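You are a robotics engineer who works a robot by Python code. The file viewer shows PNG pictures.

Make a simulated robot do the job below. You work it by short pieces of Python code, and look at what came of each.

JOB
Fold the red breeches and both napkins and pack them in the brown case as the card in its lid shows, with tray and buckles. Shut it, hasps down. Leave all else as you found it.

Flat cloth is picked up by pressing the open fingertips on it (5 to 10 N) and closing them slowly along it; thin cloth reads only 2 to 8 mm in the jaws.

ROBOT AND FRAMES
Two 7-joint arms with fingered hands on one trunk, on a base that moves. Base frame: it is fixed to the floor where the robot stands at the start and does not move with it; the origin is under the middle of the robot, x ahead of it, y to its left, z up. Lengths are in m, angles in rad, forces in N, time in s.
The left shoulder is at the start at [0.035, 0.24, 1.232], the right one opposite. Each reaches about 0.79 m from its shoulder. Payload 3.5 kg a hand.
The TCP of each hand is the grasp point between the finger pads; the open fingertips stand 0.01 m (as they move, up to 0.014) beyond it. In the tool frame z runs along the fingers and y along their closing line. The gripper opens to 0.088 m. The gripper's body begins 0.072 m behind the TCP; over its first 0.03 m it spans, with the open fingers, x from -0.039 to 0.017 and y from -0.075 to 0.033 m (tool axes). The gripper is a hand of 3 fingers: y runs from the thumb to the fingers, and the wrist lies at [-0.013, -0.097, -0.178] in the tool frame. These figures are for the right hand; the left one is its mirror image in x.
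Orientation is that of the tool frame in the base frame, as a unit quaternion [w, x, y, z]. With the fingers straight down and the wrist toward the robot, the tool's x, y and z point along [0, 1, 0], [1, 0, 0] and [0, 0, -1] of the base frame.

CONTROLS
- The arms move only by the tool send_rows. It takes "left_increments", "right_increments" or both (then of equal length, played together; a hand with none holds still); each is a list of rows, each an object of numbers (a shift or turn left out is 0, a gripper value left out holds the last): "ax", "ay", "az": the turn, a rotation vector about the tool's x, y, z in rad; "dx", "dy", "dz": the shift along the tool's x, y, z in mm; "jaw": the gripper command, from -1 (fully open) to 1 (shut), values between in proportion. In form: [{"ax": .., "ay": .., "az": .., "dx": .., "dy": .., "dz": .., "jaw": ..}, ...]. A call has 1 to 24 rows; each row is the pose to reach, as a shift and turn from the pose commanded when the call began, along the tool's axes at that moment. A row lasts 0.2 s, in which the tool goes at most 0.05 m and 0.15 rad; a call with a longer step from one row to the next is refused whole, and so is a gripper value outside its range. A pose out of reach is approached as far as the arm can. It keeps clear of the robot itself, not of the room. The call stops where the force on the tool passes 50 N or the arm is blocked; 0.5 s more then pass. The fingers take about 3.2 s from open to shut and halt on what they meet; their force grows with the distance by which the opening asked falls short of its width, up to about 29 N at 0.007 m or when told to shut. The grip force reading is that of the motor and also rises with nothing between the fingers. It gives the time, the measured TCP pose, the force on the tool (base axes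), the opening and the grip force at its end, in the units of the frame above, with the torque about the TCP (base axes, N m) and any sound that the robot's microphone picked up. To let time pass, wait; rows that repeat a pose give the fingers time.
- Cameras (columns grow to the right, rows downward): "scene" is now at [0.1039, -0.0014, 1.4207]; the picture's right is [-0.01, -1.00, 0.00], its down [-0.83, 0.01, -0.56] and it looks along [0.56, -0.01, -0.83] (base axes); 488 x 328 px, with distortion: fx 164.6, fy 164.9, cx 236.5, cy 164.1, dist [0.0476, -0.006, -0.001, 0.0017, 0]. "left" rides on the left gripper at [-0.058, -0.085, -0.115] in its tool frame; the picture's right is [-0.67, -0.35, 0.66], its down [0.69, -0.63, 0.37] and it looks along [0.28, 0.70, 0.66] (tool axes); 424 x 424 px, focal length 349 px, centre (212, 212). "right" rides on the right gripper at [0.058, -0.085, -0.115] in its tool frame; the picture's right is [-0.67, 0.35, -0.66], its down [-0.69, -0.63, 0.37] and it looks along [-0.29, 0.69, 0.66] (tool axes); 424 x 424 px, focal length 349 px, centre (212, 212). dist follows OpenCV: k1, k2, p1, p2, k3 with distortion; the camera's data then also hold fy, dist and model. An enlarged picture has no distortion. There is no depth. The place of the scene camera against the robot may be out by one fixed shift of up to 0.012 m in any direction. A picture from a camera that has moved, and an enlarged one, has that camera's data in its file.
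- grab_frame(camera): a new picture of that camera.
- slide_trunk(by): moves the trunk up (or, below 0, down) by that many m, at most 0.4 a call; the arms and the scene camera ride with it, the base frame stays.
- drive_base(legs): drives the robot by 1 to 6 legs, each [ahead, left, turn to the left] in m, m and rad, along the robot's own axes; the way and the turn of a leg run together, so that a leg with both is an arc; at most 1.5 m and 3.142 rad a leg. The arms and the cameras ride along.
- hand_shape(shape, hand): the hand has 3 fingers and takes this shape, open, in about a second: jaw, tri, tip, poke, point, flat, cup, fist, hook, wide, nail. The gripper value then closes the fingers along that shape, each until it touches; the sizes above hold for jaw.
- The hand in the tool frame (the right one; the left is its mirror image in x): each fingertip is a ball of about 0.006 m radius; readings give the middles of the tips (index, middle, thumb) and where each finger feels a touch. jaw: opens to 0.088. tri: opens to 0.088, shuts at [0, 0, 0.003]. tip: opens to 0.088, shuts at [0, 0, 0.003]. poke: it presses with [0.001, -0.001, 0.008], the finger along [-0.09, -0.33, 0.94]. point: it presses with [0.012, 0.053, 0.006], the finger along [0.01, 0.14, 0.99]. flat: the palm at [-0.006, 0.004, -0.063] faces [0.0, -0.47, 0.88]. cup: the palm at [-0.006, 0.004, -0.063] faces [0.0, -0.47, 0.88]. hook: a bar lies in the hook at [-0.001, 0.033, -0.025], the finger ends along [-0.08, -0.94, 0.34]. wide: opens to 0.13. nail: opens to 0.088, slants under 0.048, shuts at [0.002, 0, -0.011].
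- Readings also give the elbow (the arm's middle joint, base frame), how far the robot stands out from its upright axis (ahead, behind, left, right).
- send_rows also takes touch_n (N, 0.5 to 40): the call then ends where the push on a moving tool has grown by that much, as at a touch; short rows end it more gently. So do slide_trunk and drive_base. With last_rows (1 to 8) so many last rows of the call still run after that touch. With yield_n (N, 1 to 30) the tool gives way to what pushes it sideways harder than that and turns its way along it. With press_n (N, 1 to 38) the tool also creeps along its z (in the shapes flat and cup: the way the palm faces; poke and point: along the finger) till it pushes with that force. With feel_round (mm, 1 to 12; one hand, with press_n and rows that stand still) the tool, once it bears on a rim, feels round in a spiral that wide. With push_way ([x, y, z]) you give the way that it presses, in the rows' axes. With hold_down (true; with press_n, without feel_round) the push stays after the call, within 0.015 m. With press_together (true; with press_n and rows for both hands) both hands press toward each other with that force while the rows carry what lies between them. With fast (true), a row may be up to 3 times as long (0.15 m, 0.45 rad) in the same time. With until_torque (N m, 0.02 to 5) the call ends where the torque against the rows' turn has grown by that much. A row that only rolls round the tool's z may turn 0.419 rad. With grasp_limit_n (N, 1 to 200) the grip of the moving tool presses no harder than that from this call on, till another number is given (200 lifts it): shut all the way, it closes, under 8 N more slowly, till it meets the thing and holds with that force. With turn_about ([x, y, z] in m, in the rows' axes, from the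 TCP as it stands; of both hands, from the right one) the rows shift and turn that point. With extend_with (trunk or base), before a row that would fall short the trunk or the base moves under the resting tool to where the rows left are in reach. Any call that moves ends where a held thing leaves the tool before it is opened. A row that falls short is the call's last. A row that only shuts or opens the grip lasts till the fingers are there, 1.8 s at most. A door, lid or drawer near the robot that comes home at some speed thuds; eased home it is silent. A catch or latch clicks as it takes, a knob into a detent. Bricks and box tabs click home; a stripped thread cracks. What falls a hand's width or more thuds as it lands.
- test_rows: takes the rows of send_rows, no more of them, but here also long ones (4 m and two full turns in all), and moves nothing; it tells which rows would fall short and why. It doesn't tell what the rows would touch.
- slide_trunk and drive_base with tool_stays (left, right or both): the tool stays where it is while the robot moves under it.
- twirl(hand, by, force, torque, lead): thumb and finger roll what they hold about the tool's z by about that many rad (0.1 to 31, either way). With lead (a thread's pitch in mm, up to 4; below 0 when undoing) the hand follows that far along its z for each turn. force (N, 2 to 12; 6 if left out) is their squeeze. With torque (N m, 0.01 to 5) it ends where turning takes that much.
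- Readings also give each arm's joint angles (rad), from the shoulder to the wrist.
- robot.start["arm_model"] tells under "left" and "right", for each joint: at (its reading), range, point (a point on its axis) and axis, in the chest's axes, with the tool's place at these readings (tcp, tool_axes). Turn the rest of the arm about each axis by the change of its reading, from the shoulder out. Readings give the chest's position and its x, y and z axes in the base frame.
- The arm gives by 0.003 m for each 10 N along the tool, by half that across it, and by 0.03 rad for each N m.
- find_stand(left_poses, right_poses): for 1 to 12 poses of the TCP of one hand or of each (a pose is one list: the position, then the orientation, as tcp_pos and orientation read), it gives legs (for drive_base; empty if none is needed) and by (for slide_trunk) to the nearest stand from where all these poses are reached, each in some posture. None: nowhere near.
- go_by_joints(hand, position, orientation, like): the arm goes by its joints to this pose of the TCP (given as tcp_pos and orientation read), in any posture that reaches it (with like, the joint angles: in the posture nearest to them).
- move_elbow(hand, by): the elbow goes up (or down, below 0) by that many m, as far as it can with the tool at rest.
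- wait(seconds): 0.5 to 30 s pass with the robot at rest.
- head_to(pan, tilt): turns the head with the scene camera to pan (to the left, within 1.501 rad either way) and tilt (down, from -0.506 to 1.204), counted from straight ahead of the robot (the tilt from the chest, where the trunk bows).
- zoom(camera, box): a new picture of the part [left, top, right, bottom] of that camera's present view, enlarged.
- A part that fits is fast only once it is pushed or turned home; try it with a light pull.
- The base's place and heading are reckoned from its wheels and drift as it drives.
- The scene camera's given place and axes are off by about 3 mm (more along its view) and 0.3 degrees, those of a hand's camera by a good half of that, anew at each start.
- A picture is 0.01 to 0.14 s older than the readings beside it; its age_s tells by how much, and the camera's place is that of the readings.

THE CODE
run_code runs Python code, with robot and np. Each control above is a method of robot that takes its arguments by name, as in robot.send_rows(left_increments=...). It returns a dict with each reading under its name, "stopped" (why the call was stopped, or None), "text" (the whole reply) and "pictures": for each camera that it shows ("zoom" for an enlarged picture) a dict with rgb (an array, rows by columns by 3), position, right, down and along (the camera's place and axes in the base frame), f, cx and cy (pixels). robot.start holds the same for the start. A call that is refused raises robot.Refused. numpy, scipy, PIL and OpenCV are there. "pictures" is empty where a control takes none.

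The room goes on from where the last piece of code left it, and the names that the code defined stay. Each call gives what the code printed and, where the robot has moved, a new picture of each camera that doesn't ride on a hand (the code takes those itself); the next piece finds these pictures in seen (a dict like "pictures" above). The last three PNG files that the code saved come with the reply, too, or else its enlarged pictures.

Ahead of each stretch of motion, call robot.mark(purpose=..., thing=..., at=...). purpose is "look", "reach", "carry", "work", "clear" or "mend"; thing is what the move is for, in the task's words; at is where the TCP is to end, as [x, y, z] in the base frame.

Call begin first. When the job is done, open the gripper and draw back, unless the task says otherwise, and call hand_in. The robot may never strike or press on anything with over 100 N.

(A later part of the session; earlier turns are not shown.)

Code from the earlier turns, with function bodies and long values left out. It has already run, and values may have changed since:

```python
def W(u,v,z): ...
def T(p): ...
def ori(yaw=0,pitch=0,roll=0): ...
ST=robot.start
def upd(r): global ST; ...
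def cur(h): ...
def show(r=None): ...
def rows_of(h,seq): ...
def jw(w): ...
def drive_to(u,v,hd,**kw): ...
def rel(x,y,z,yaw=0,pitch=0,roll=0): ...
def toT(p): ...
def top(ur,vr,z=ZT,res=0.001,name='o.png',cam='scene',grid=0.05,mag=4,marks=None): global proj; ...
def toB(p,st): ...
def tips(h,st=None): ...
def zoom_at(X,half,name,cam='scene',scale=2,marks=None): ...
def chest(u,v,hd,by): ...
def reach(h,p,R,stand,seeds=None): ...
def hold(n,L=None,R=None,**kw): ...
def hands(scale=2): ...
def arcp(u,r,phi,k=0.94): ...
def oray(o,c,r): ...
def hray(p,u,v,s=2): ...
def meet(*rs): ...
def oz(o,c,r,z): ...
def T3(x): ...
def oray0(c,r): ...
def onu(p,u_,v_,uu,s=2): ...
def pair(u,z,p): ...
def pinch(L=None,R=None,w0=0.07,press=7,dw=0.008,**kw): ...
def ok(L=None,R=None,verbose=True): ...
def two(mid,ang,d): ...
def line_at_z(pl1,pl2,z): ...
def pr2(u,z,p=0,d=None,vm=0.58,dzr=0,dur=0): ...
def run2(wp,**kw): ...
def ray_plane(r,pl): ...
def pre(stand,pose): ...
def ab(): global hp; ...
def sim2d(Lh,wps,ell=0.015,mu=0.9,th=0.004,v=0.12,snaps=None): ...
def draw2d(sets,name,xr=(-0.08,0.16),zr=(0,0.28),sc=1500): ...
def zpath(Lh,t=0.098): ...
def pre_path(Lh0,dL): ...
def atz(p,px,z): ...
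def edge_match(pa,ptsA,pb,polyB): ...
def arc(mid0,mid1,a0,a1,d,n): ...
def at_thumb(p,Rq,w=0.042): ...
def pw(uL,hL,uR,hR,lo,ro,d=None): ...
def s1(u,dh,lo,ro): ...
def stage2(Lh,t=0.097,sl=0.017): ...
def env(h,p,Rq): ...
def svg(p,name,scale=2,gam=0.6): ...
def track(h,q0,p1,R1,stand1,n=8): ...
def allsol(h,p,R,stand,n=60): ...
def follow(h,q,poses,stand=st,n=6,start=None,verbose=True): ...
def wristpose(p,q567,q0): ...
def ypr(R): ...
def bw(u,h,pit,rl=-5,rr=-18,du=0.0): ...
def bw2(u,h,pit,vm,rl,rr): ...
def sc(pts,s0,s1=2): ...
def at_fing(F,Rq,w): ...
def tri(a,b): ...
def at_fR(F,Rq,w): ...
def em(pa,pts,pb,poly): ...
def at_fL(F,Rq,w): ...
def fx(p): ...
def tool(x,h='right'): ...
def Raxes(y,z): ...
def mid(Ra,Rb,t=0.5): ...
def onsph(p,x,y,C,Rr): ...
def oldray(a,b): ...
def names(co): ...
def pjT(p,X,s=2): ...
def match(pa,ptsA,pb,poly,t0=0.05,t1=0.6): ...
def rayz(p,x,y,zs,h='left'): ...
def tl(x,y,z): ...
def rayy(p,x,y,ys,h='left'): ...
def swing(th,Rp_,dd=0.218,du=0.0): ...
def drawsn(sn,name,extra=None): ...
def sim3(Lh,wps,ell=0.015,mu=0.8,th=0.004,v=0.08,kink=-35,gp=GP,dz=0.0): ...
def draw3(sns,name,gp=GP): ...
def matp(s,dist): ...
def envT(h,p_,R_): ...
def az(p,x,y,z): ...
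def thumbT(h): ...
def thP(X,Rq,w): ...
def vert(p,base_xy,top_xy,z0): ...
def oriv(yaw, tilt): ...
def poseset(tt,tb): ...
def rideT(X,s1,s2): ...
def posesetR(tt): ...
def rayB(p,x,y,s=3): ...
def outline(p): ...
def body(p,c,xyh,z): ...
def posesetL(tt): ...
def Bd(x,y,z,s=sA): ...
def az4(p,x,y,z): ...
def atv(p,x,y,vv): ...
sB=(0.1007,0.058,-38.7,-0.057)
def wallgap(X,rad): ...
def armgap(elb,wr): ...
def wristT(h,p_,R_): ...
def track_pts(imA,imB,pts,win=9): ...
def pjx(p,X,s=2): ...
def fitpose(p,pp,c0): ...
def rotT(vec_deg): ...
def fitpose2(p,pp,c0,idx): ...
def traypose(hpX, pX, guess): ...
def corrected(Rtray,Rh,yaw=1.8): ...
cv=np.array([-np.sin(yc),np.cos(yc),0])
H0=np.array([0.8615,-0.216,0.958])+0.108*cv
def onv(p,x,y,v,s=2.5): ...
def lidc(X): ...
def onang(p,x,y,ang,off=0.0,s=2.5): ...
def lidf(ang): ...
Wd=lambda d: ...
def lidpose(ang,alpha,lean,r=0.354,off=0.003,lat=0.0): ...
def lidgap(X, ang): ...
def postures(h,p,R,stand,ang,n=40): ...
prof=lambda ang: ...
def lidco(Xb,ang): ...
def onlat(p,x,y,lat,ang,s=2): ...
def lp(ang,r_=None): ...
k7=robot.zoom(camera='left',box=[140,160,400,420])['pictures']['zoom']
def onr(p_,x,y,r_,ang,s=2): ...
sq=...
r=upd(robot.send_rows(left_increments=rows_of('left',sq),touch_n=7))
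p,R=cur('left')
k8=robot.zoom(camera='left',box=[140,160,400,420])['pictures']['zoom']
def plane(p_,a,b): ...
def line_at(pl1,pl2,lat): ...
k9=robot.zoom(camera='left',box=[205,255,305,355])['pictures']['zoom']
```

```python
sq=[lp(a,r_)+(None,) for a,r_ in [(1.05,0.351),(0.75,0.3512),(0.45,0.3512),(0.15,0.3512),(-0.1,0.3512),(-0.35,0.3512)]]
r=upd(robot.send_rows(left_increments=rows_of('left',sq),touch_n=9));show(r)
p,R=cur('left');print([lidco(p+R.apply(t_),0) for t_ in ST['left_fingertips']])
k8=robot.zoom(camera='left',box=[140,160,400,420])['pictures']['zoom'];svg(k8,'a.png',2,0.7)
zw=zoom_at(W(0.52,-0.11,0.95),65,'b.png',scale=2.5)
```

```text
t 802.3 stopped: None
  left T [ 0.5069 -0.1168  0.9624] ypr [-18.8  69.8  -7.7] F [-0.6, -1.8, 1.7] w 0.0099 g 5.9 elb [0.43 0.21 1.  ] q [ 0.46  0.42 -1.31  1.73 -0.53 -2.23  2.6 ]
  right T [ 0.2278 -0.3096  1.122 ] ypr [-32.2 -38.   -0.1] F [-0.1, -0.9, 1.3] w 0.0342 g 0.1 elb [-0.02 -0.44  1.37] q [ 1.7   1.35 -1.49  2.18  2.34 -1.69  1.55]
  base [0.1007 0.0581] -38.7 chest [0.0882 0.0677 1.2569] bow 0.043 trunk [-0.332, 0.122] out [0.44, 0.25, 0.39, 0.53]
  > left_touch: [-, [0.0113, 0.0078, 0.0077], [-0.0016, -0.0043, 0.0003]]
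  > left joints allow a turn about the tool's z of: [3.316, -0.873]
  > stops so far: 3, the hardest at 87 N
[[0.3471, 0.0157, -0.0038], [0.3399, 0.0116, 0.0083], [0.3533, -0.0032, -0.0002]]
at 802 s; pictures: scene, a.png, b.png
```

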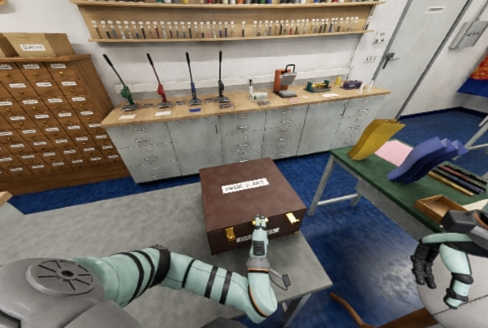

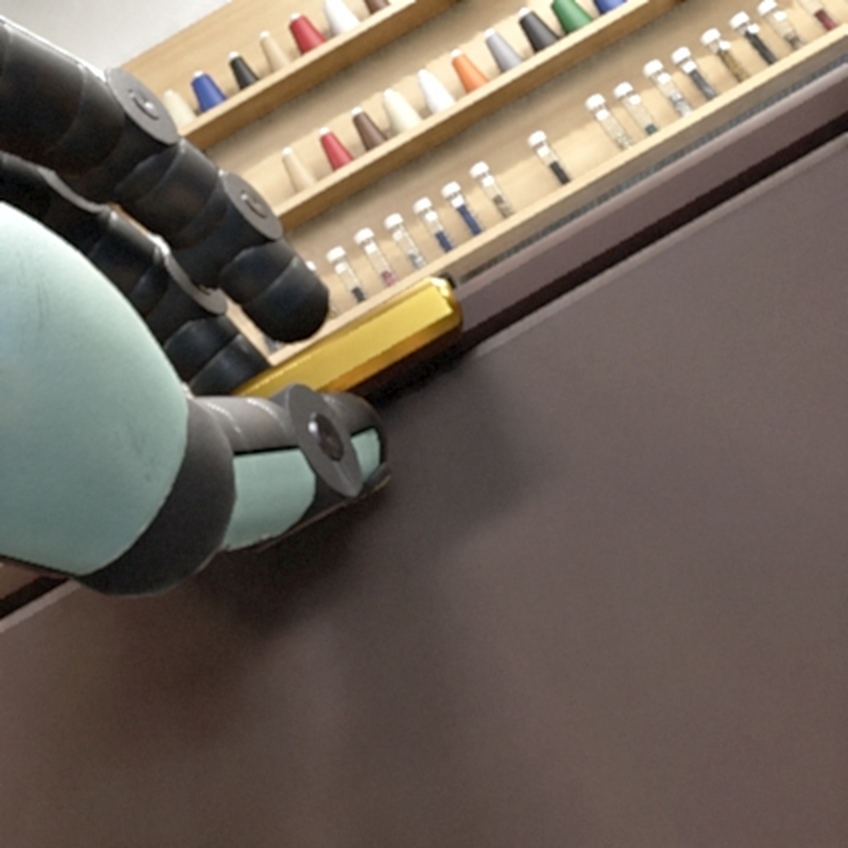

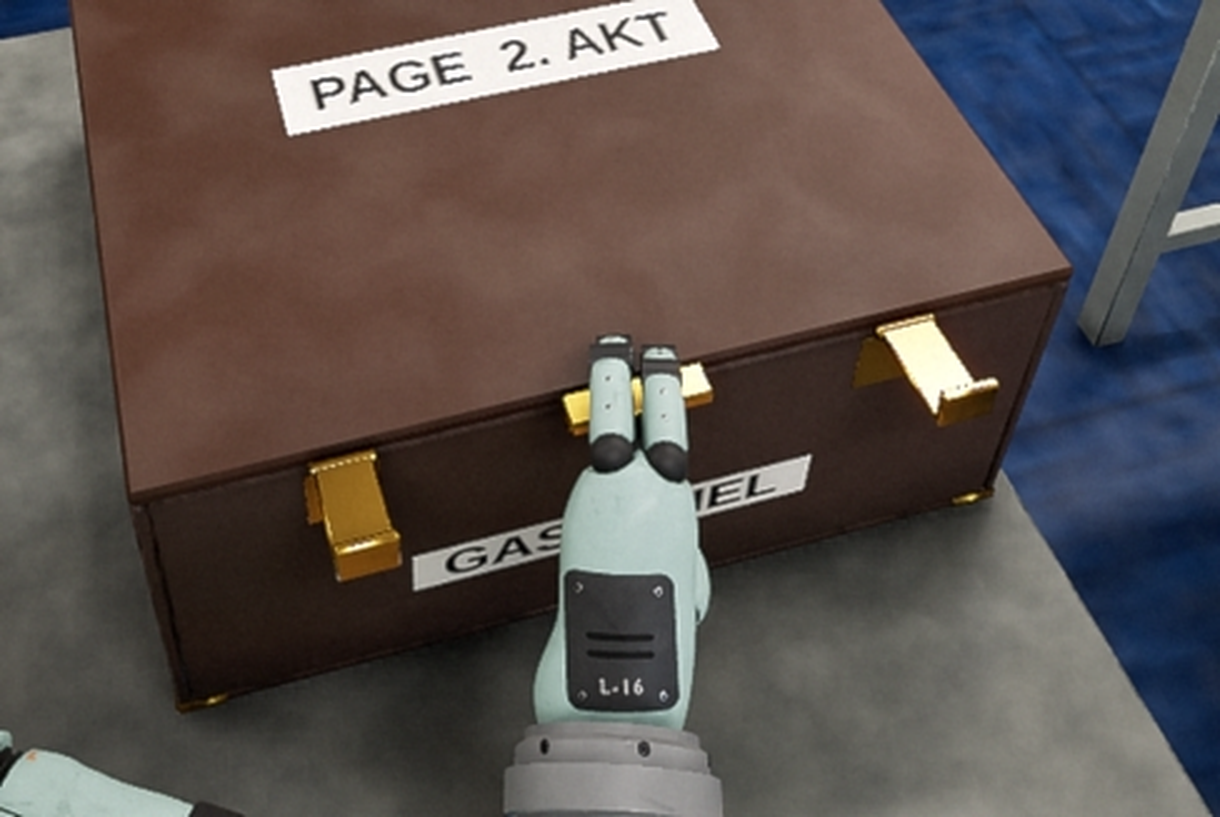

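```python
kk=robot.grab_frame(camera='left')['pictures']['left'];svg(kk,'a.png',2,0.7)
pw=fx(zw)
for nm,pts,z_ in [('pinL',[(310,466),(376,455)],0.963),('pinR',[(878,331),(934,319)],0.963),('endL',[(340,580),(400,566)],0.960),('endR',[(944,424),(995,411)],0.960),('tab',[(567,400),(707,366)],0.965),('lid corners',[(130,495),(1071,270)],0.965)]:
    out=[]
    for x,y in pts:
        o,d=hray(pw,x,y,2.5);X=o+d*((z_-o[2])/d[2]);out.append(lidco(W(*X),0))
    print(nm,out)
zL=zoom_at(W(0.495,-0.005,0.955),22,'b.png',scale=2);zR=zoom_at(W(0.50,-0.228,0.955),22,'c.png',scale=2)
```

```text
pinL [[0.3406, 0.005, 0.1215], [0.3426, 0.005, 0.0979]]
pinR [[0.3422, 0.005, -0.0986], [0.3429, 0.005, -0.1217]]
endL [[0.3824, 0.002, 0.1198], [0.3829, 0.002, 0.0993]]
endR [[0.3826, 0.002, -0.1041], [0.3827, 0.002, -0.1247]]
tab [[0.3406, 0.007, 0.0256], [0.3407, 0.007, -0.0294]]
lid corners [[0.3363, 0.007, 0.1845], [0.3376, 0.007, -0.1836]]
at 802 s; pictures: a.png, b.png, c.png
```

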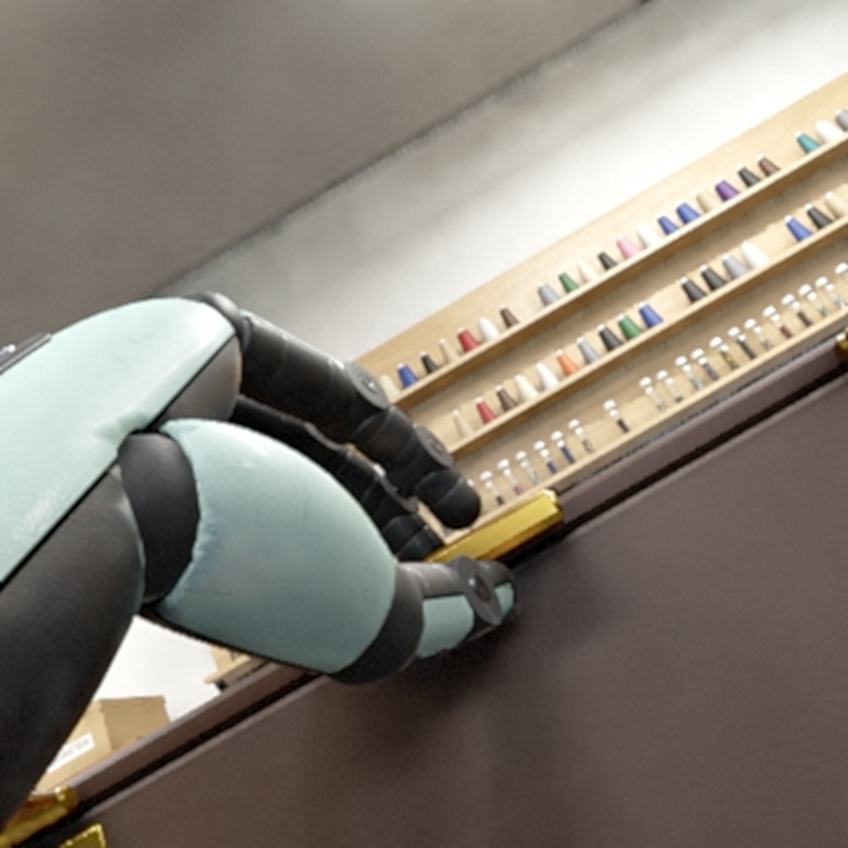

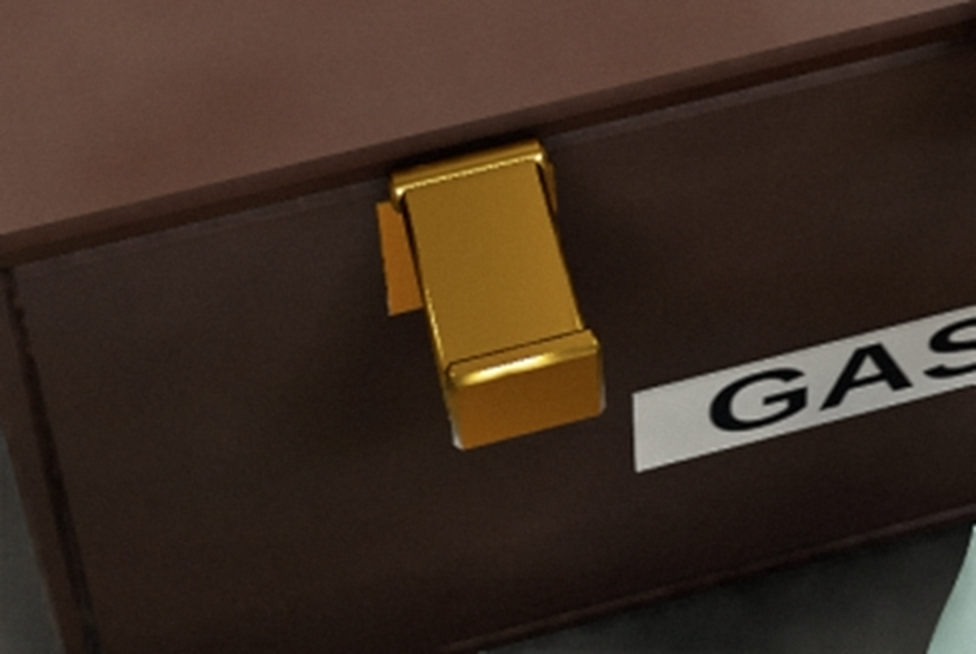

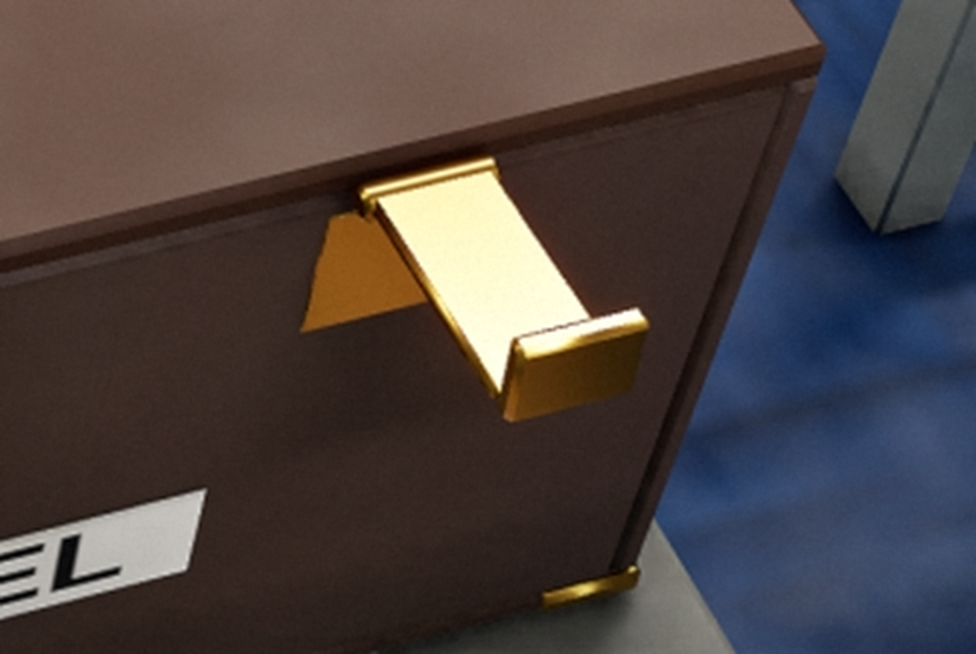

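```python
e0,n0=lidf(0)
TIP=np.array([0.009,0.031,0.0025])
def hp_(lat,rho,dz,Rr):
    X=H0+(0.3465+rho)*e0+(0.003+dz)*n0+(lat+0.003)*cv
    return (W(*X)-Rr.apply(TIP),Rr)
def hasp_arc(lat,Rr,end=0.004):
    pts=[(0.026,0.024),(0.0275,0.014),(0.028,0.005),(0.0277,-0.004),(0.0255,-0.012),(0.0215,-0.018),(0.0165,-0.0228),(0.012,-0.0255),(0.009,-0.0266),(0.0065,-0.027),(end,-0.027)]
    return [hp_(lat,a,b,Rr)+(None,) for a,b in pts]
RR=ori(-22,56,0); latR=-0.108; latL=0.113
p,R=cur('left');J=jw(0.05)
hov=hp_(latR,0.025,0.034,RR)
way=[(p,R,J),(p,R,J),(p+Wd(e0*0.008+n0*0.001),R,J),(p+Wd(e0*0.022+n0*0.005-cv*0.01),mid(R,RR,0.15),J)]
for t_ in (0.3,0.55,0.8,0.95,1.0):
    a=way[3][0]; way.append((a+(hov[0]-a)*t_+Wd(e0*0.008*np.sin(np.pi*t_)+n0*0.006*np.sin(np.pi*t_)),mid(R,RR,0.15+0.85*t_),J))
print(robot.test_rows(left_increments=rows_of('left',way+hasp_arc(latR,RR)))['text'][:400])
for w in way: print(T(w[0]).round(3),lidco(w[0]+w[1].apply(TIP),0),lidco(w[0]+w[1].apply([0,-0.031,0.002]),0))
for pz_ in (hov,hasp_arc(latR,RR)[-1]):
    print(T(pz_[0]+pz_[1].apply([0.013,-0.097,-0.178])).round(3),T(pz_[0]+pz_[1].apply([-0.058,-0.085,-0.115])).round(3))
    o=postures('left',pz_[0],pz_[1],(sB[0],sB[1],sB[2],0.024),0,20)
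    for x in o[::max(1,len(o)//3)]: print('   ',x)
```

```text
every row is in reach
left fingertips at the last pose, as now bent (base frame): [[0.452, -0.309, 0.918], [0.461, -0.298, 0.914], [0.444, -0.3, 0.901]]
[ 0.507 -0.117  0.962] [0.3349, 0.0312, 0.009] [0.3612, -0.0251, 0.0011]
[ 0.507 -0.117  0.962] [0.3349, 0.0312, 0.009] [0.3612, -0.0251, 0.0011]
[ 0.499 -0.117  0.963] [0.3429, 0.0322, 0.009] [0.3691, -0.0241, 0.0011]
[ 0.485 -0.127  0.967] [0.3561, 0.036, -0.002] [0.3839, -0.0199, -0.0079]
[ 0.474 -0.157  0.973] [0.3671, 0.0413, -0.0329] [0.3975, -0.0135, -0.0352]
[ 0.468 -0.181  0.975] [0.3724, 0.0427, -0.0586] [0.4048, -0.011, -0.0581]
[ 0.467 -0.206  0.974] [0.3731, 0.0404, -0.0844] [0.4074, -0.0119, -0.0809]
[ 0.468 -0.22   0.972] [0.3719, 0.0379, -0.0999] [0.4074, -0.0135, -0.0946]
[ 0.469 -0.225  0.971] [0.3715, 0.037, -0.105] [0.4072, -0.0141, -0.0991]
[ 0.286 -0.137  0.99 ] [ 0.314 -0.225  0.964]
    ([0.29, 0.15, 0.97], 0.109, 0.002, 0.32, [0.24, -0.08, -0.84, 1.57, -1.05, -1.44, 1.81])
    ([0.29, 0.15, 0.97], 0.112, -0.004, 0.3, [0.21, -0.1, -0.82, 1.57, -1.09, -1.4, 1.8])
    ([0.39, 0.13, 1.0], 0.053, 0.066, 0.53, [0.54, 0.12, -1.16, 1.58, -0.49, -1.95, 2.14])
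    ([0.46, 0.08, 1.07], 0.028, 0.085, 0.25, [0.92, 0.22, -1.53, 1.59, 0.3, -2.5, 2.76])
[ 0.308 -0.137  0.929] [ 0.336 -0.225  0.904]
    ([0.32, 0.15, 0.97], 0.071, 0.023, 0.37, [0.3, -0.03, -0.87, 1.35, -1.04, -1.47, 2.06])
    ([0.22, 0.13, 0.98], 0.071, -0.05, 0.07, [0.04, -0.33, -0.48, 1.33, -1.74, -0.98, 1.97])
    ([0.41, 0.12, 1.01], 0.029, 0.071, 0.55, [0.65, 0.16, -1.33, 1.36, -0.3, -2.02, 2.46])
    ([0.44, 0.09, 1.05], 0.015, 0.078, 0.26, [0.84, 0.18, -1.56, 1.36, 0.1, -2.26, 2.74])
at 802 s; pictures: scene
```

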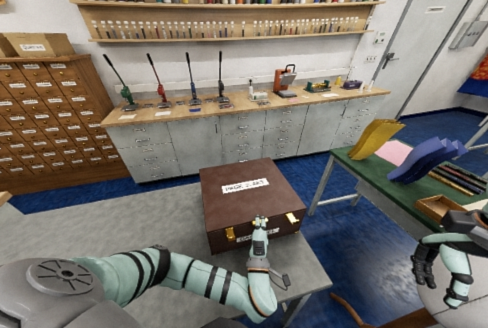

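```python
robot.mark(purpose='reach',thing='right hasp',at=hov[0].tolist())
r=upd(robot.send_rows(left_increments=rows_of('left',way),grasp_limit_n=200));show(r)
p,R=cur('left');print([lidco(p+R.apply(t_),0) for t_ in ST['left_fingertips']])
k1=robot.zoom(camera='left',box=[120,140,380,400])['pictures']['zoom'];svg(k1,'a.png',2,0.7)
zw=zoom_at(W(0.52,-0.11,0.95),65,'b.png',scale=2.5)
```

```text
t 806.8 stopped: None
  left T [ 0.4685 -0.2257  0.969 ] ypr [-21.9  55.8  -0.3] F [-2.3, -2.2, -1.8] w 0.0499 g 0.1 elb [0.42 0.12 1.01] q [ 0.64  0.17 -1.27  1.61 -0.28 -2.13  2.3 ]
  right T [ 0.2275 -0.3102  1.1219] ypr [-32.2 -38.   -0.1] F [-0.9, -0.4, 0.9] w 0.0342 g 0.1 elb [-0.02 -0.44  1.37] q [ 1.7   1.35 -1.49  2.19  2.34 -1.69  1.55]
  base [0.1007 0.0581] -38.7 chest [0.0883 0.0664 1.2564] bow 0.044 trunk [-0.332, 0.123] out [0.5, 0.25, 0.31, 0.53]
  > left joints allow a turn about the tool's z of: [2.793, -0.524]
  > stops so far: 3, the hardest at 87 N
[[0.3761, 0.0352, -0.1184], [0.3713, 0.0343, -0.1048], [0.4082, -0.0166, -0.1002]]
at 807 s; pictures: scene, a.png, b.png
```

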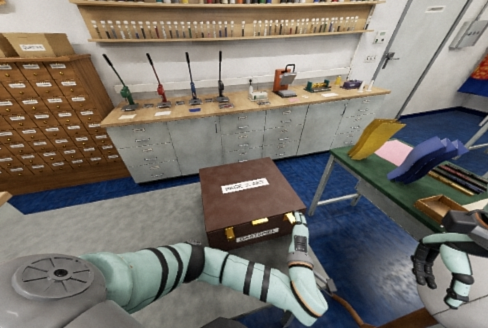

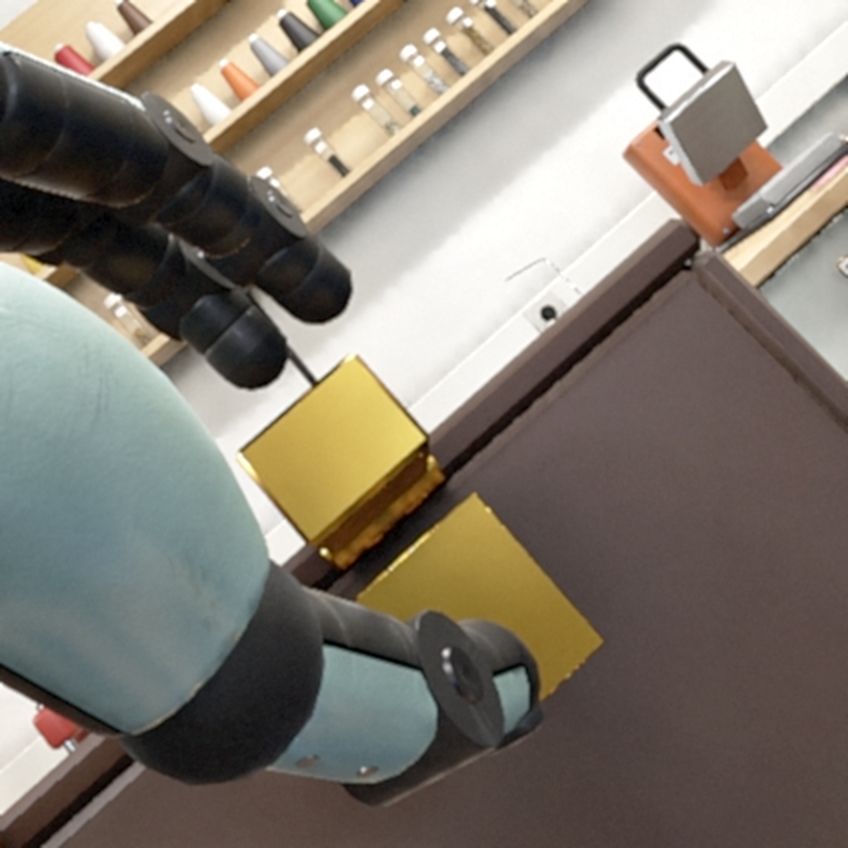

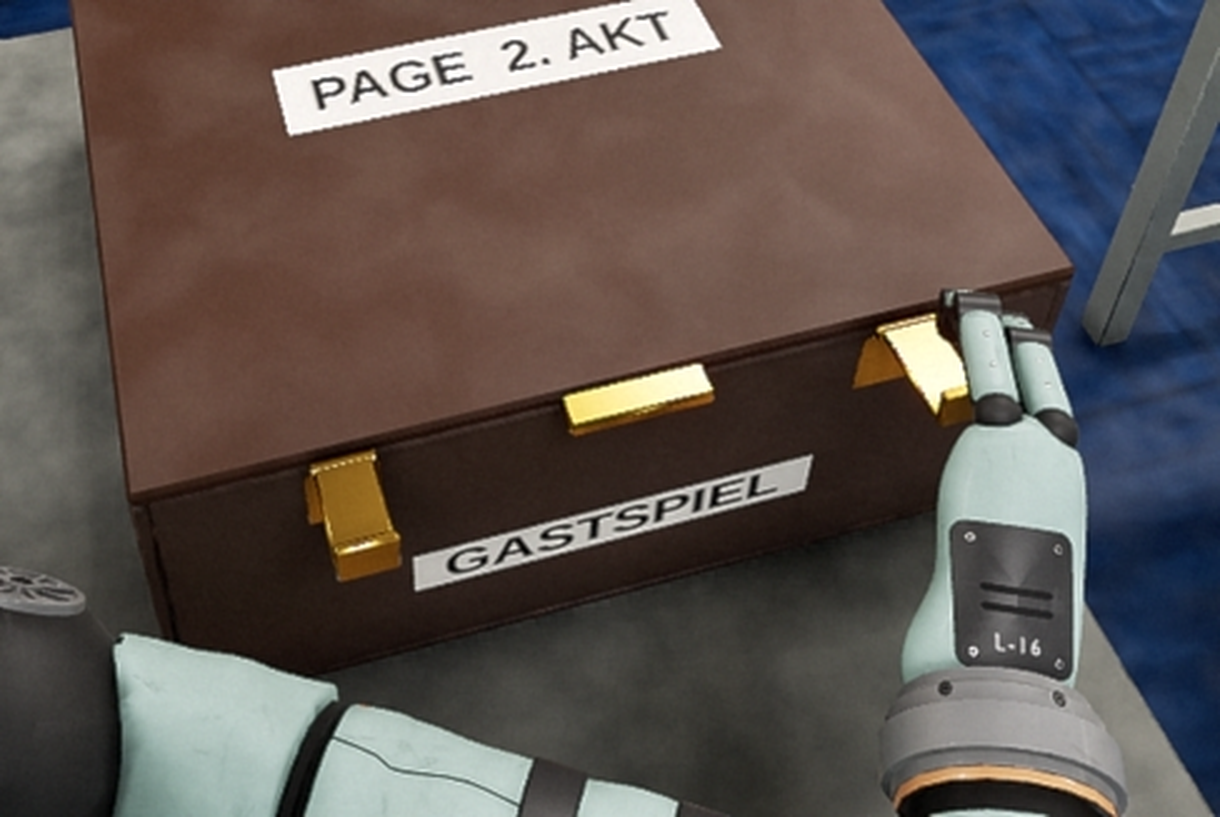

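```python
c_=[onr(k1,x,y,0.3885,0) for x,y in [(240,455),(352,355),(428,440),(312,542)]];print(c_)
print([onr(k1,x,y,0.3435,0) for x,y in [(475,493),(603,641),(358,598)]])
latR=float(np.mean([c[2] for c in c_]));print(latR)
if abs(latR+0.108)<0.008:
    sq=hasp_arc(latR,RR)
    robot.mark(purpose='work',thing='press the right hasp down',at=sq[-1][0].tolist())
    r=upd(robot.send_rows(left_increments=rows_of('left',sq),touch_n=12));show(r)
    p,R=cur('left');print([lidco(p+R.apply(t_),0) for t_ in ST['left_fingertips']])
    print([l for l in r['text'].split('\n') if not l.startswith(('left_','right_','chest','robot','head','trunk','stands'))])
    k2=robot.zoom(camera='left',box=[120,120,380,380])['pictures']['zoom'];svg(k2,'a.png',2,0.7)
    zw=zoom_at(W(0.52,-0.11,0.95),65,'b.png',scale=2.5)
```

```text
[[0.3885, 0.0216, -0.0939], [0.3885, 0.0219, -0.1145], [0.3885, 0.0063, -0.1147], [0.3885, 0.0065, -0.0938]]
[[0.3435, -0.0058, -0.1182], [0.3435, -0.0374, -0.1179], [0.3435, -0.0056, -0.0914]]
-0.104225
t 810.5 stopped: None
  left T [ 0.4851 -0.2206  0.9121] ypr [-22.1  56.7   0.3] F [-11.9, -1.1, 1.7] w 0.0483 g 0.0 elb [0.41 0.12 1.01] q [ 0.62  0.17 -1.32  1.4  -0.34 -2.03  2.44]
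  right T [ 0.226  -0.3103  1.122 ] ypr [-32.2 -37.9  -0. ] F [-0.2, -0.9, 0.5] w 0.0342 g 0.0 elb [-0.02 -0.44  1.37] q [ 1.7   1.35 -1.49  2.18  2.34 -1.69  1.55]
  base [0.1006 0.0581] -38.7 chest [0.0852 0.0668 1.257 ] bow 0.041 trunk [-0.332, 0.123] out [0.5, 0.26, 0.31, 0.54]
  > left_touch: [-, [0.0125, 0.033, 0.0055], -]
  > left joints allow a turn about the tool's z of: [2.618, -0.698]
  > heard: click
  > stops so far: 3, the hardest at 87 N
[[0.3609, -0.0227, -0.1133], [0.3557, -0.0244, -0.1009], [0.3909, -0.0738, -0.0953]]
['t: 810.5', "left joints allow a turn about the tool's z of: [2.618, -0.698]", 'heard: click', 'stops so far: 3, the hardest at 87 N']
at 810 s; pictures: scene, a.png, b.png
```

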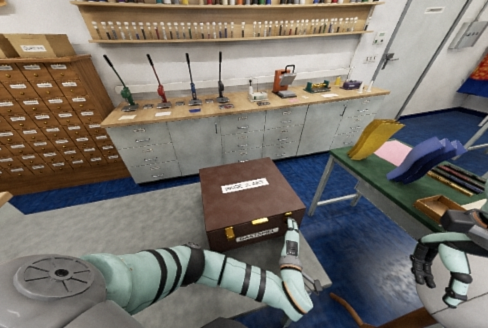

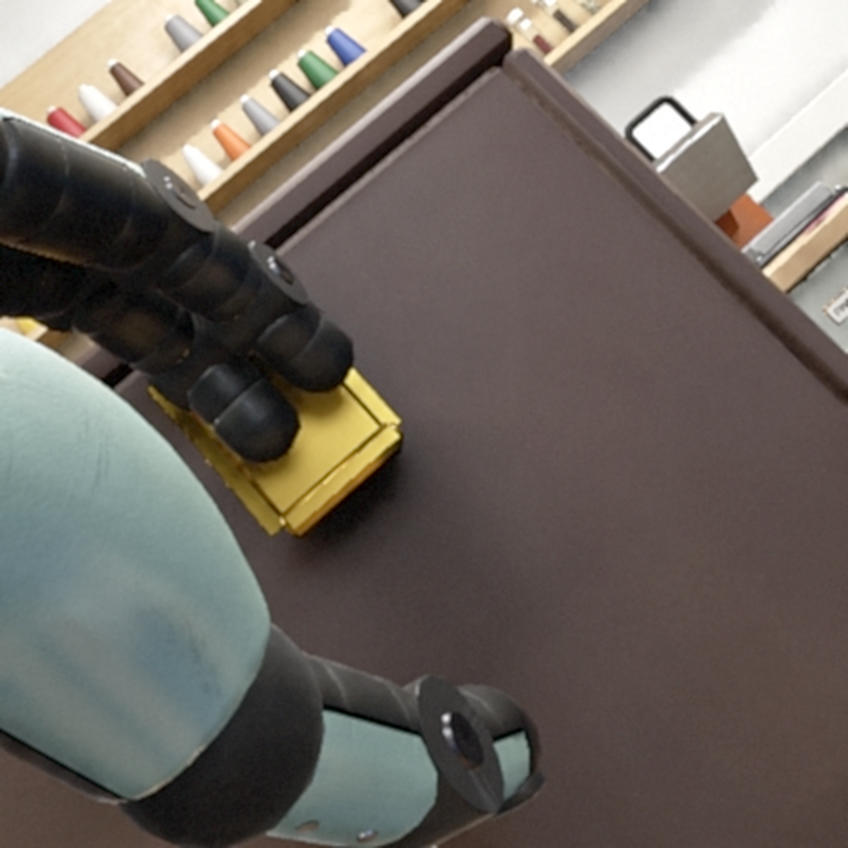

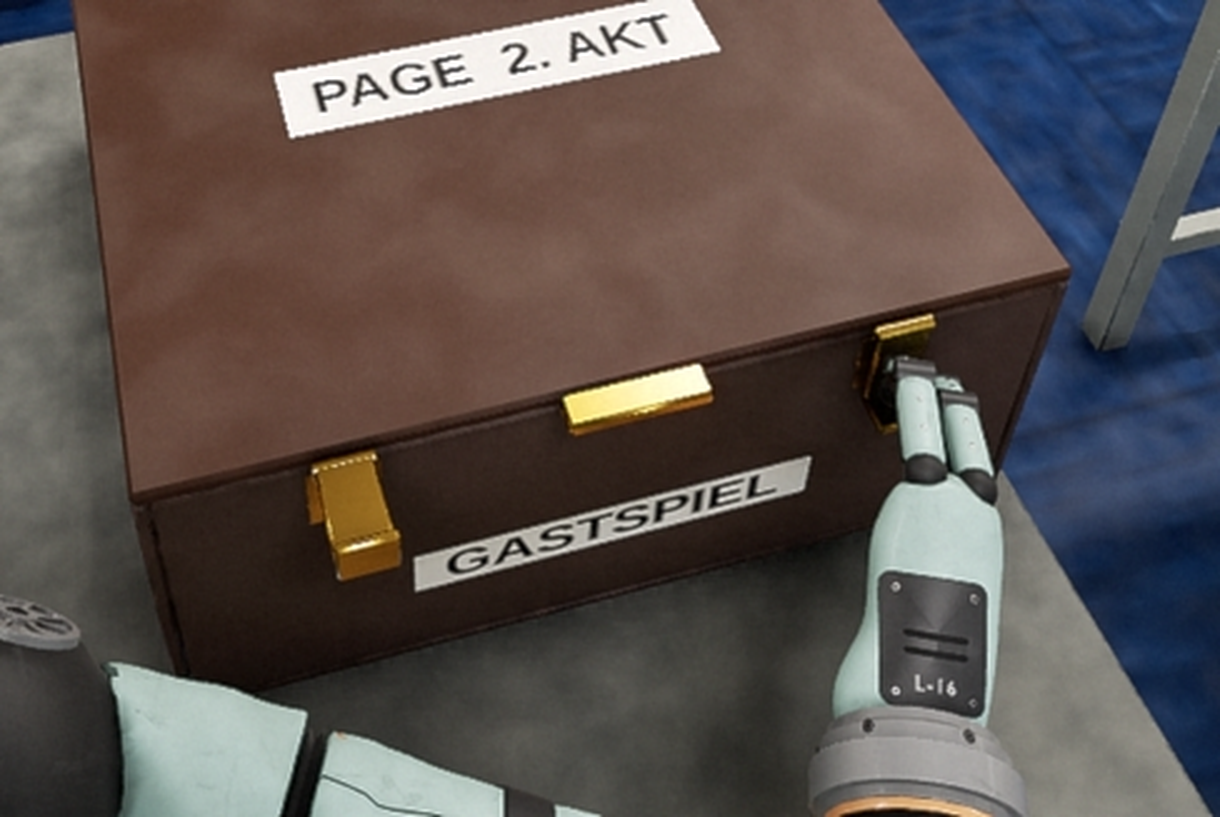

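```python
latL=0.116
for yw,pt in [(-30,50),(-40,50),(-48,50),(-40,42)]:
    RL=ori(yw,pt,0)
    way=[hp_(latR,0.018,-0.018,RR),hp_(latR+0.008,0.036,0.0,mid(RR,RL,0.05)),hp_(latR+0.035,0.045,0.02,mid(RR,RL,0.18)),hp_(latR+0.07,0.046,0.033,mid(RR,RL,0.35)),hp_(latR+0.108,0.046,0.04,mid(RR,RL,0.52)),hp_(latR+0.145,0.044,0.041,mid(RR,RL,0.7)),hp_(latR+0.18,0.038,0.04,mid(RR,RL,0.86)),hp_(latL-0.012,0.03,0.037,mid(RR,RL,0.97)),hp_(latL,0.025,0.034,RL)]
    way=[w+(None,) for w in way]
    print(yw,pt,robot.test_rows(left_increments=rows_of('left',way+hasp_arc(latL,RL)))['text'].split('\n')[0][:300])
    for pz_ in (way[-1],hasp_arc(latL,RL)[-1]):
        o=postures('left',pz_[0],pz_[1],(sB[0],sB[1],sB[2],0.024),0,16)
        print('  wrist',T(pz_[0]+pz_[1].apply([0.013,-0.097,-0.178])).round(3))
        for x in [o[len(o)//2],o[-1]]: print('   ',x)
```

```text
-30 50 every row is in reach
  wrist [0.294 0.114 1.013]
    ([0.38, 0.39, 1.02], 0.14, -0.0, 0.14, [-0.03, 0.77, -1.09, 2.37, -0.74, -1.66, 2.0])
    ([0.52, 0.27, 1.09], 0.117, -0.0, 0.03, [0.69, 0.85, -1.82, 2.38, 0.17, -2.73, 2.97])
  wrist [0.315 0.114 0.952]
    ([0.34, 0.39, 1.01], 0.093, 0.022, 0.38, [-0.17, 0.67, -0.92, 2.14, -0.96, -1.34, 2.04])
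    ([0.06, 0.23, 1.03], 0.093, -0.05, 0.03, [-0.73, -0.37, -0.16, 2.11, 2.07, -0.18, -2.3])
-40 50 every row is in reach
  wrist [0.317 0.145 1.013]
    ([0.3, 0.43, 1.03], 0.142, 0.03, 0.12, [-0.36, 0.7, -0.73, 2.39, -0.98, -0.98, 1.72])
    ([0.55, 0.23, 1.15], 0.113, 0.03, 0.03, [0.99, 0.87, -2.19, 2.4, 0.33, -2.83, -2.97])
  wrist [0.338 0.145 0.952]
    ([0.13, 0.33, 1.0], 0.093, 0.039, 0.38, [-0.63, 0.03, -0.24, 2.13, 0.67, 0.04, -0.74])
    ([0.52, 0.3, 1.11], 0.093, 0.051, 0.18, [0.69, 0.95, -1.91, 2.17, -0.3, -2.17, 2.83])
-48 50 every row is in reach
  wrist [0.339 0.166 1.013]
    ([0.2, 0.42, 1.02], 0.137, 0.06, 0.13, [-0.59, 0.43, -0.39, 2.38, -0.88, -0.33, 1.19])
    ([0.52, 0.35, 1.14], 0.137, 0.06, 0.1, [0.62, 1.14, -1.79, 2.42, -0.56, -1.88, 2.53])
  wrist [0.36  0.167 0.952]
    ([0.13, 0.33, 1.0], 0.093, 0.053, 0.38, [-0.62, 0.03, -0.13, 2.13, 1.7, -0.24, -1.59])
    ([0.55, 0.27, 1.14], 0.093, 0.079, 0.03, [0.88, 0.96, -2.16, 2.16, -0.31, -2.17, 2.97])
-40 42 every row is in reach
  wrist [0.321 0.142 1.044]
    ([0.26, 0.42, 1.02], 0.145, 0.032, 0.03, [-0.43, 0.57, -0.6, 2.48, -0.65, -0.91, 1.32])
    ([0.06, 0.26, 1.03], 0.145, -0.036, 0.05, [-0.78, -0.3, -0.23, 2.46, 0.6, -0.52, -0.63])
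  wrist [0.342 0.142 0.982]
    ([0.3, 0.42, 1.02], 0.119, 0.053, 0.26, [-0.35, 0.66, -0.66, 2.26, -0.85, -0.88, 1.65])
    ([0.5, 0.35, 1.1], 0.118, 0.053, 0.23, [0.46, 1.04, -1.59, 2.28, -0.42, -1.81, 2.46])
at 810 s; pictures: scene
```

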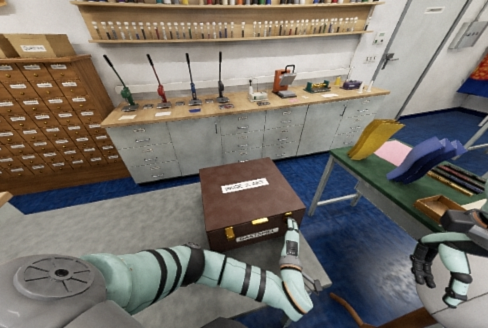

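```python
RL=ori(-40,53,0)
way=[hp_(latR,0.018,-0.018,RR),hp_(latR+0.008,0.036,0.0,mid(RR,RL,0.05)),hp_(latR+0.035,0.045,0.02,mid(RR,RL,0.18)),hp_(latR+0.07,0.046,0.033,mid(RR,RL,0.35)),hp_(latR+0.108,0.046,0.04,mid(RR,RL,0.52)),hp_(latR+0.145,0.044,0.041,mid(RR,RL,0.7)),hp_(latR+0.18,0.038,0.04,mid(RR,RL,0.86)),hp_(latL-0.014,0.03,0.038,mid(RR,RL,0.97)),hp_(latL-0.002,0.025,0.036,RL)]
way=[w+(None,) for w in way]
print(robot.test_rows(left_increments=rows_of('left',way+hasp_arc(latL,RL)))['text'].split('\n')[0][:300])
robot.mark(purpose='reach',thing='left hasp',at=way[-1][0].tolist())
r=upd(robot.send_rows(left_increments=rows_of('left',way)));show(r)
p,R=cur('left');print([lidco(p+R.apply(t_),0) for t_ in ST['left_fingertips']])
k1=robot.zoom(camera='left',box=[120,140,380,400])['pictures']['zoom'];svg(k1,'a.png',2,0.7)
zw=zoom_at(W(0.52,-0.11,0.95),65,'b.png',scale=2.5)
```

```text
every row is in reach
t 812.8 stopped: None
  left T [0.4685 0.005  0.972 ] ypr [-39.9  52.2  -0.5] F [-1.5, -1.9, -1.9] w 0.0499 g 0.0 elb [0.5  0.35 1.1 ] q [ 0.47  1.03 -1.63  2.39 -0.52 -1.99  2.48]
  right T [ 0.2282 -0.3094  1.122 ] ypr [-32.2 -38.   -0.1] F [0.5, 1.1, -0.1] w 0.0342 g 0.1 elb [-0.02 -0.44  1.37] q [ 1.7   1.35 -1.49  2.18  2.34 -1.69  1.55]
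  base [0.1007 0.058 ] -38.7 chest [0.0885 0.068  1.2569] bow 0.043 trunk [-0.332, 0.123] out [0.42, 0.25, 0.54, 0.53]
  > left joints allow a turn about the tool's z of: [1.745, -1.745]
  > stops so far: 3, the hardest at 87 N
[[0.3737, 0.0357, 0.1076], [0.3632, 0.0369, 0.1184], [0.4002, -0.0126, 0.1359]]
at 813 s; pictures: scene, a.png, b.png
```

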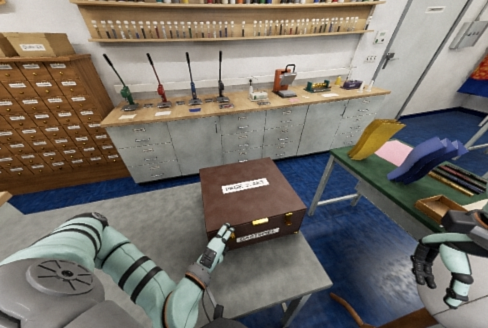

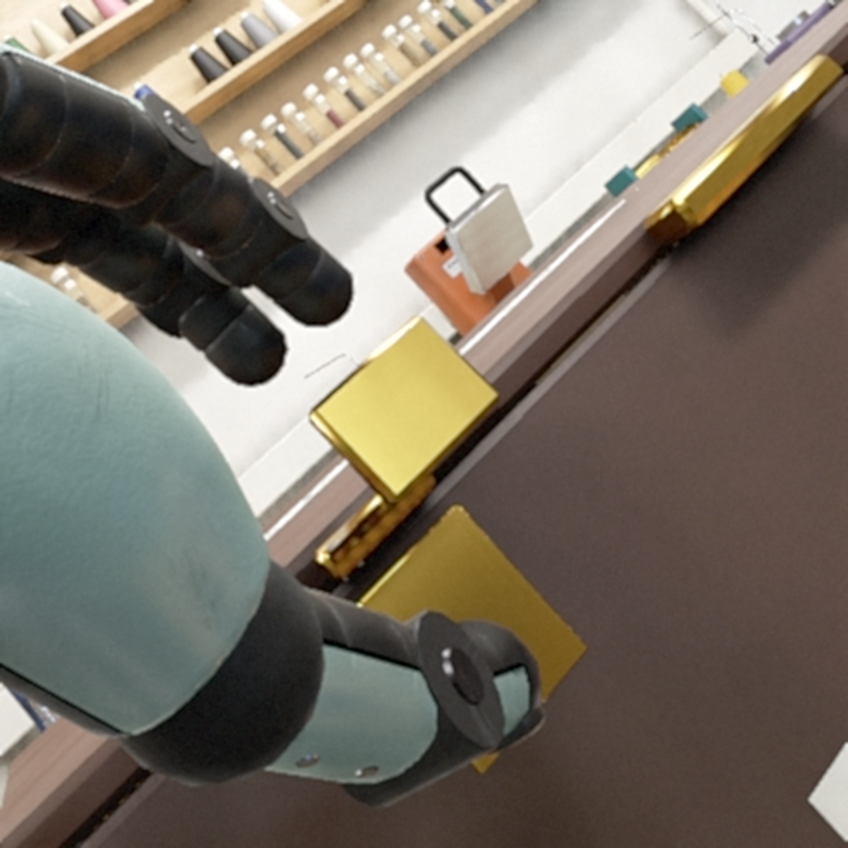

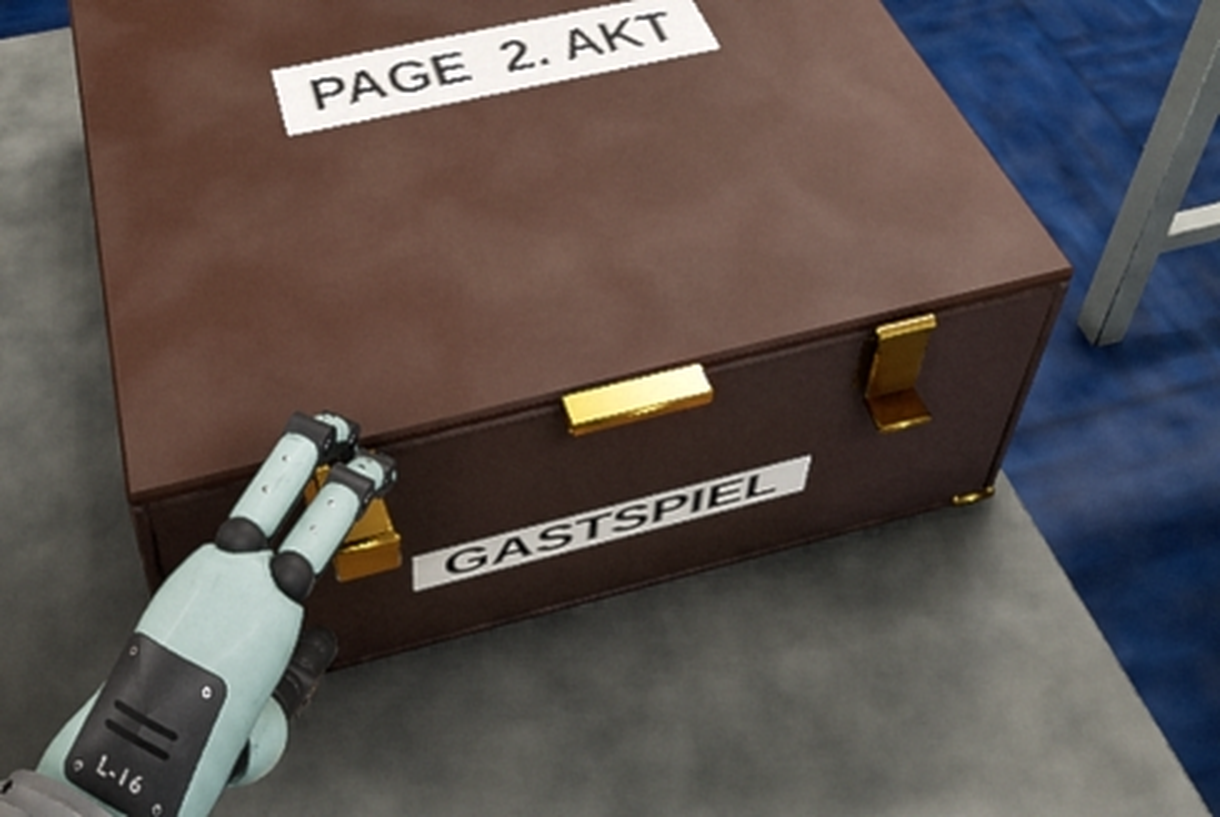

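```python
c_=[onr(k1,x,y,0.3885,0) for x,y in [(314,414),(418,318),(498,397),(395,498)]];print(c_)
cp=[onr(k1,x,y,0.3435,0) for x,y in [(458,505),(587,648),(482,773),(358,603)]];print(cp)
latL=float(np.mean([c[2] for c in c_]));print(latL)
if abs(latL-0.116)<0.008:
    sq=hasp_arc(latL-0.001,RL,end=0.0045)
    robot.mark(purpose='work',thing='press the left hasp down',at=sq[-1][0].tolist())
    r=upd(robot.send_rows(left_increments=rows_of('left',sq),touch_n=12));show(r)
    p,R=cur('left');print([lidco(p+R.apply(t_),0) for t_ in ST['left_fingertips']])
    k2=robot.zoom(camera='left',box=[120,120,380,380])['pictures']['zoom'];svg(k2,'a.png',2,0.7)
    zw=zoom_at(W(0.52,-0.11,0.95),65,'b.png',scale=2.5)
```

```text
[[0.3885, 0.0218, 0.1262], [0.3885, 0.0219, 0.1055], [0.3885, 0.0066, 0.1048], [0.3885, 0.0067, 0.1256]]
[[0.3435, -0.0053, 0.1021], [0.3435, -0.0368, 0.1022], [0.3435, -0.0368, 0.1297], [0.3435, -0.0048, 0.1266]]
0.115525
t 816.6 stopped: None
  left T [0.4791 0.0053 0.9115] ypr [-40.   53.6   0.2] F [-8.6, 0.2, -1.2] w 0.0486 g 0.1 elb [0.49 0.34 1.08] q [ 0.43  0.96 -1.65  2.14 -0.61 -1.94  2.61]
  right T [ 0.2269 -0.3096  1.1219] ypr [-32.2 -38.    0. ] F [1.0, 0.2, -0.4] w 0.0342 g 0.1 elb [-0.02 -0.44  1.37] q [ 1.7   1.35 -1.49  2.18  2.34 -1.69  1.55]
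  base [0.1006 0.0581] -38.7 chest [0.0866 0.0681 1.2566] bow 0.042 trunk [-0.332, 0.123] out [0.42, 0.26, 0.53, 0.53]
  > left_touch: [-, [0.0124, 0.0342, 0.0066], -]
  > left joints allow a turn about the tool's z of: [5.061, -1.745]
  > heard: click
  > stops so far: 3, the hardest at 87 N
[[0.3631, -0.0233, 0.1065], [0.3565, -0.026, 0.1177], [0.3889, -0.0735, 0.1357]]
at 817 s; pictures: scene, a.png, b.png
```

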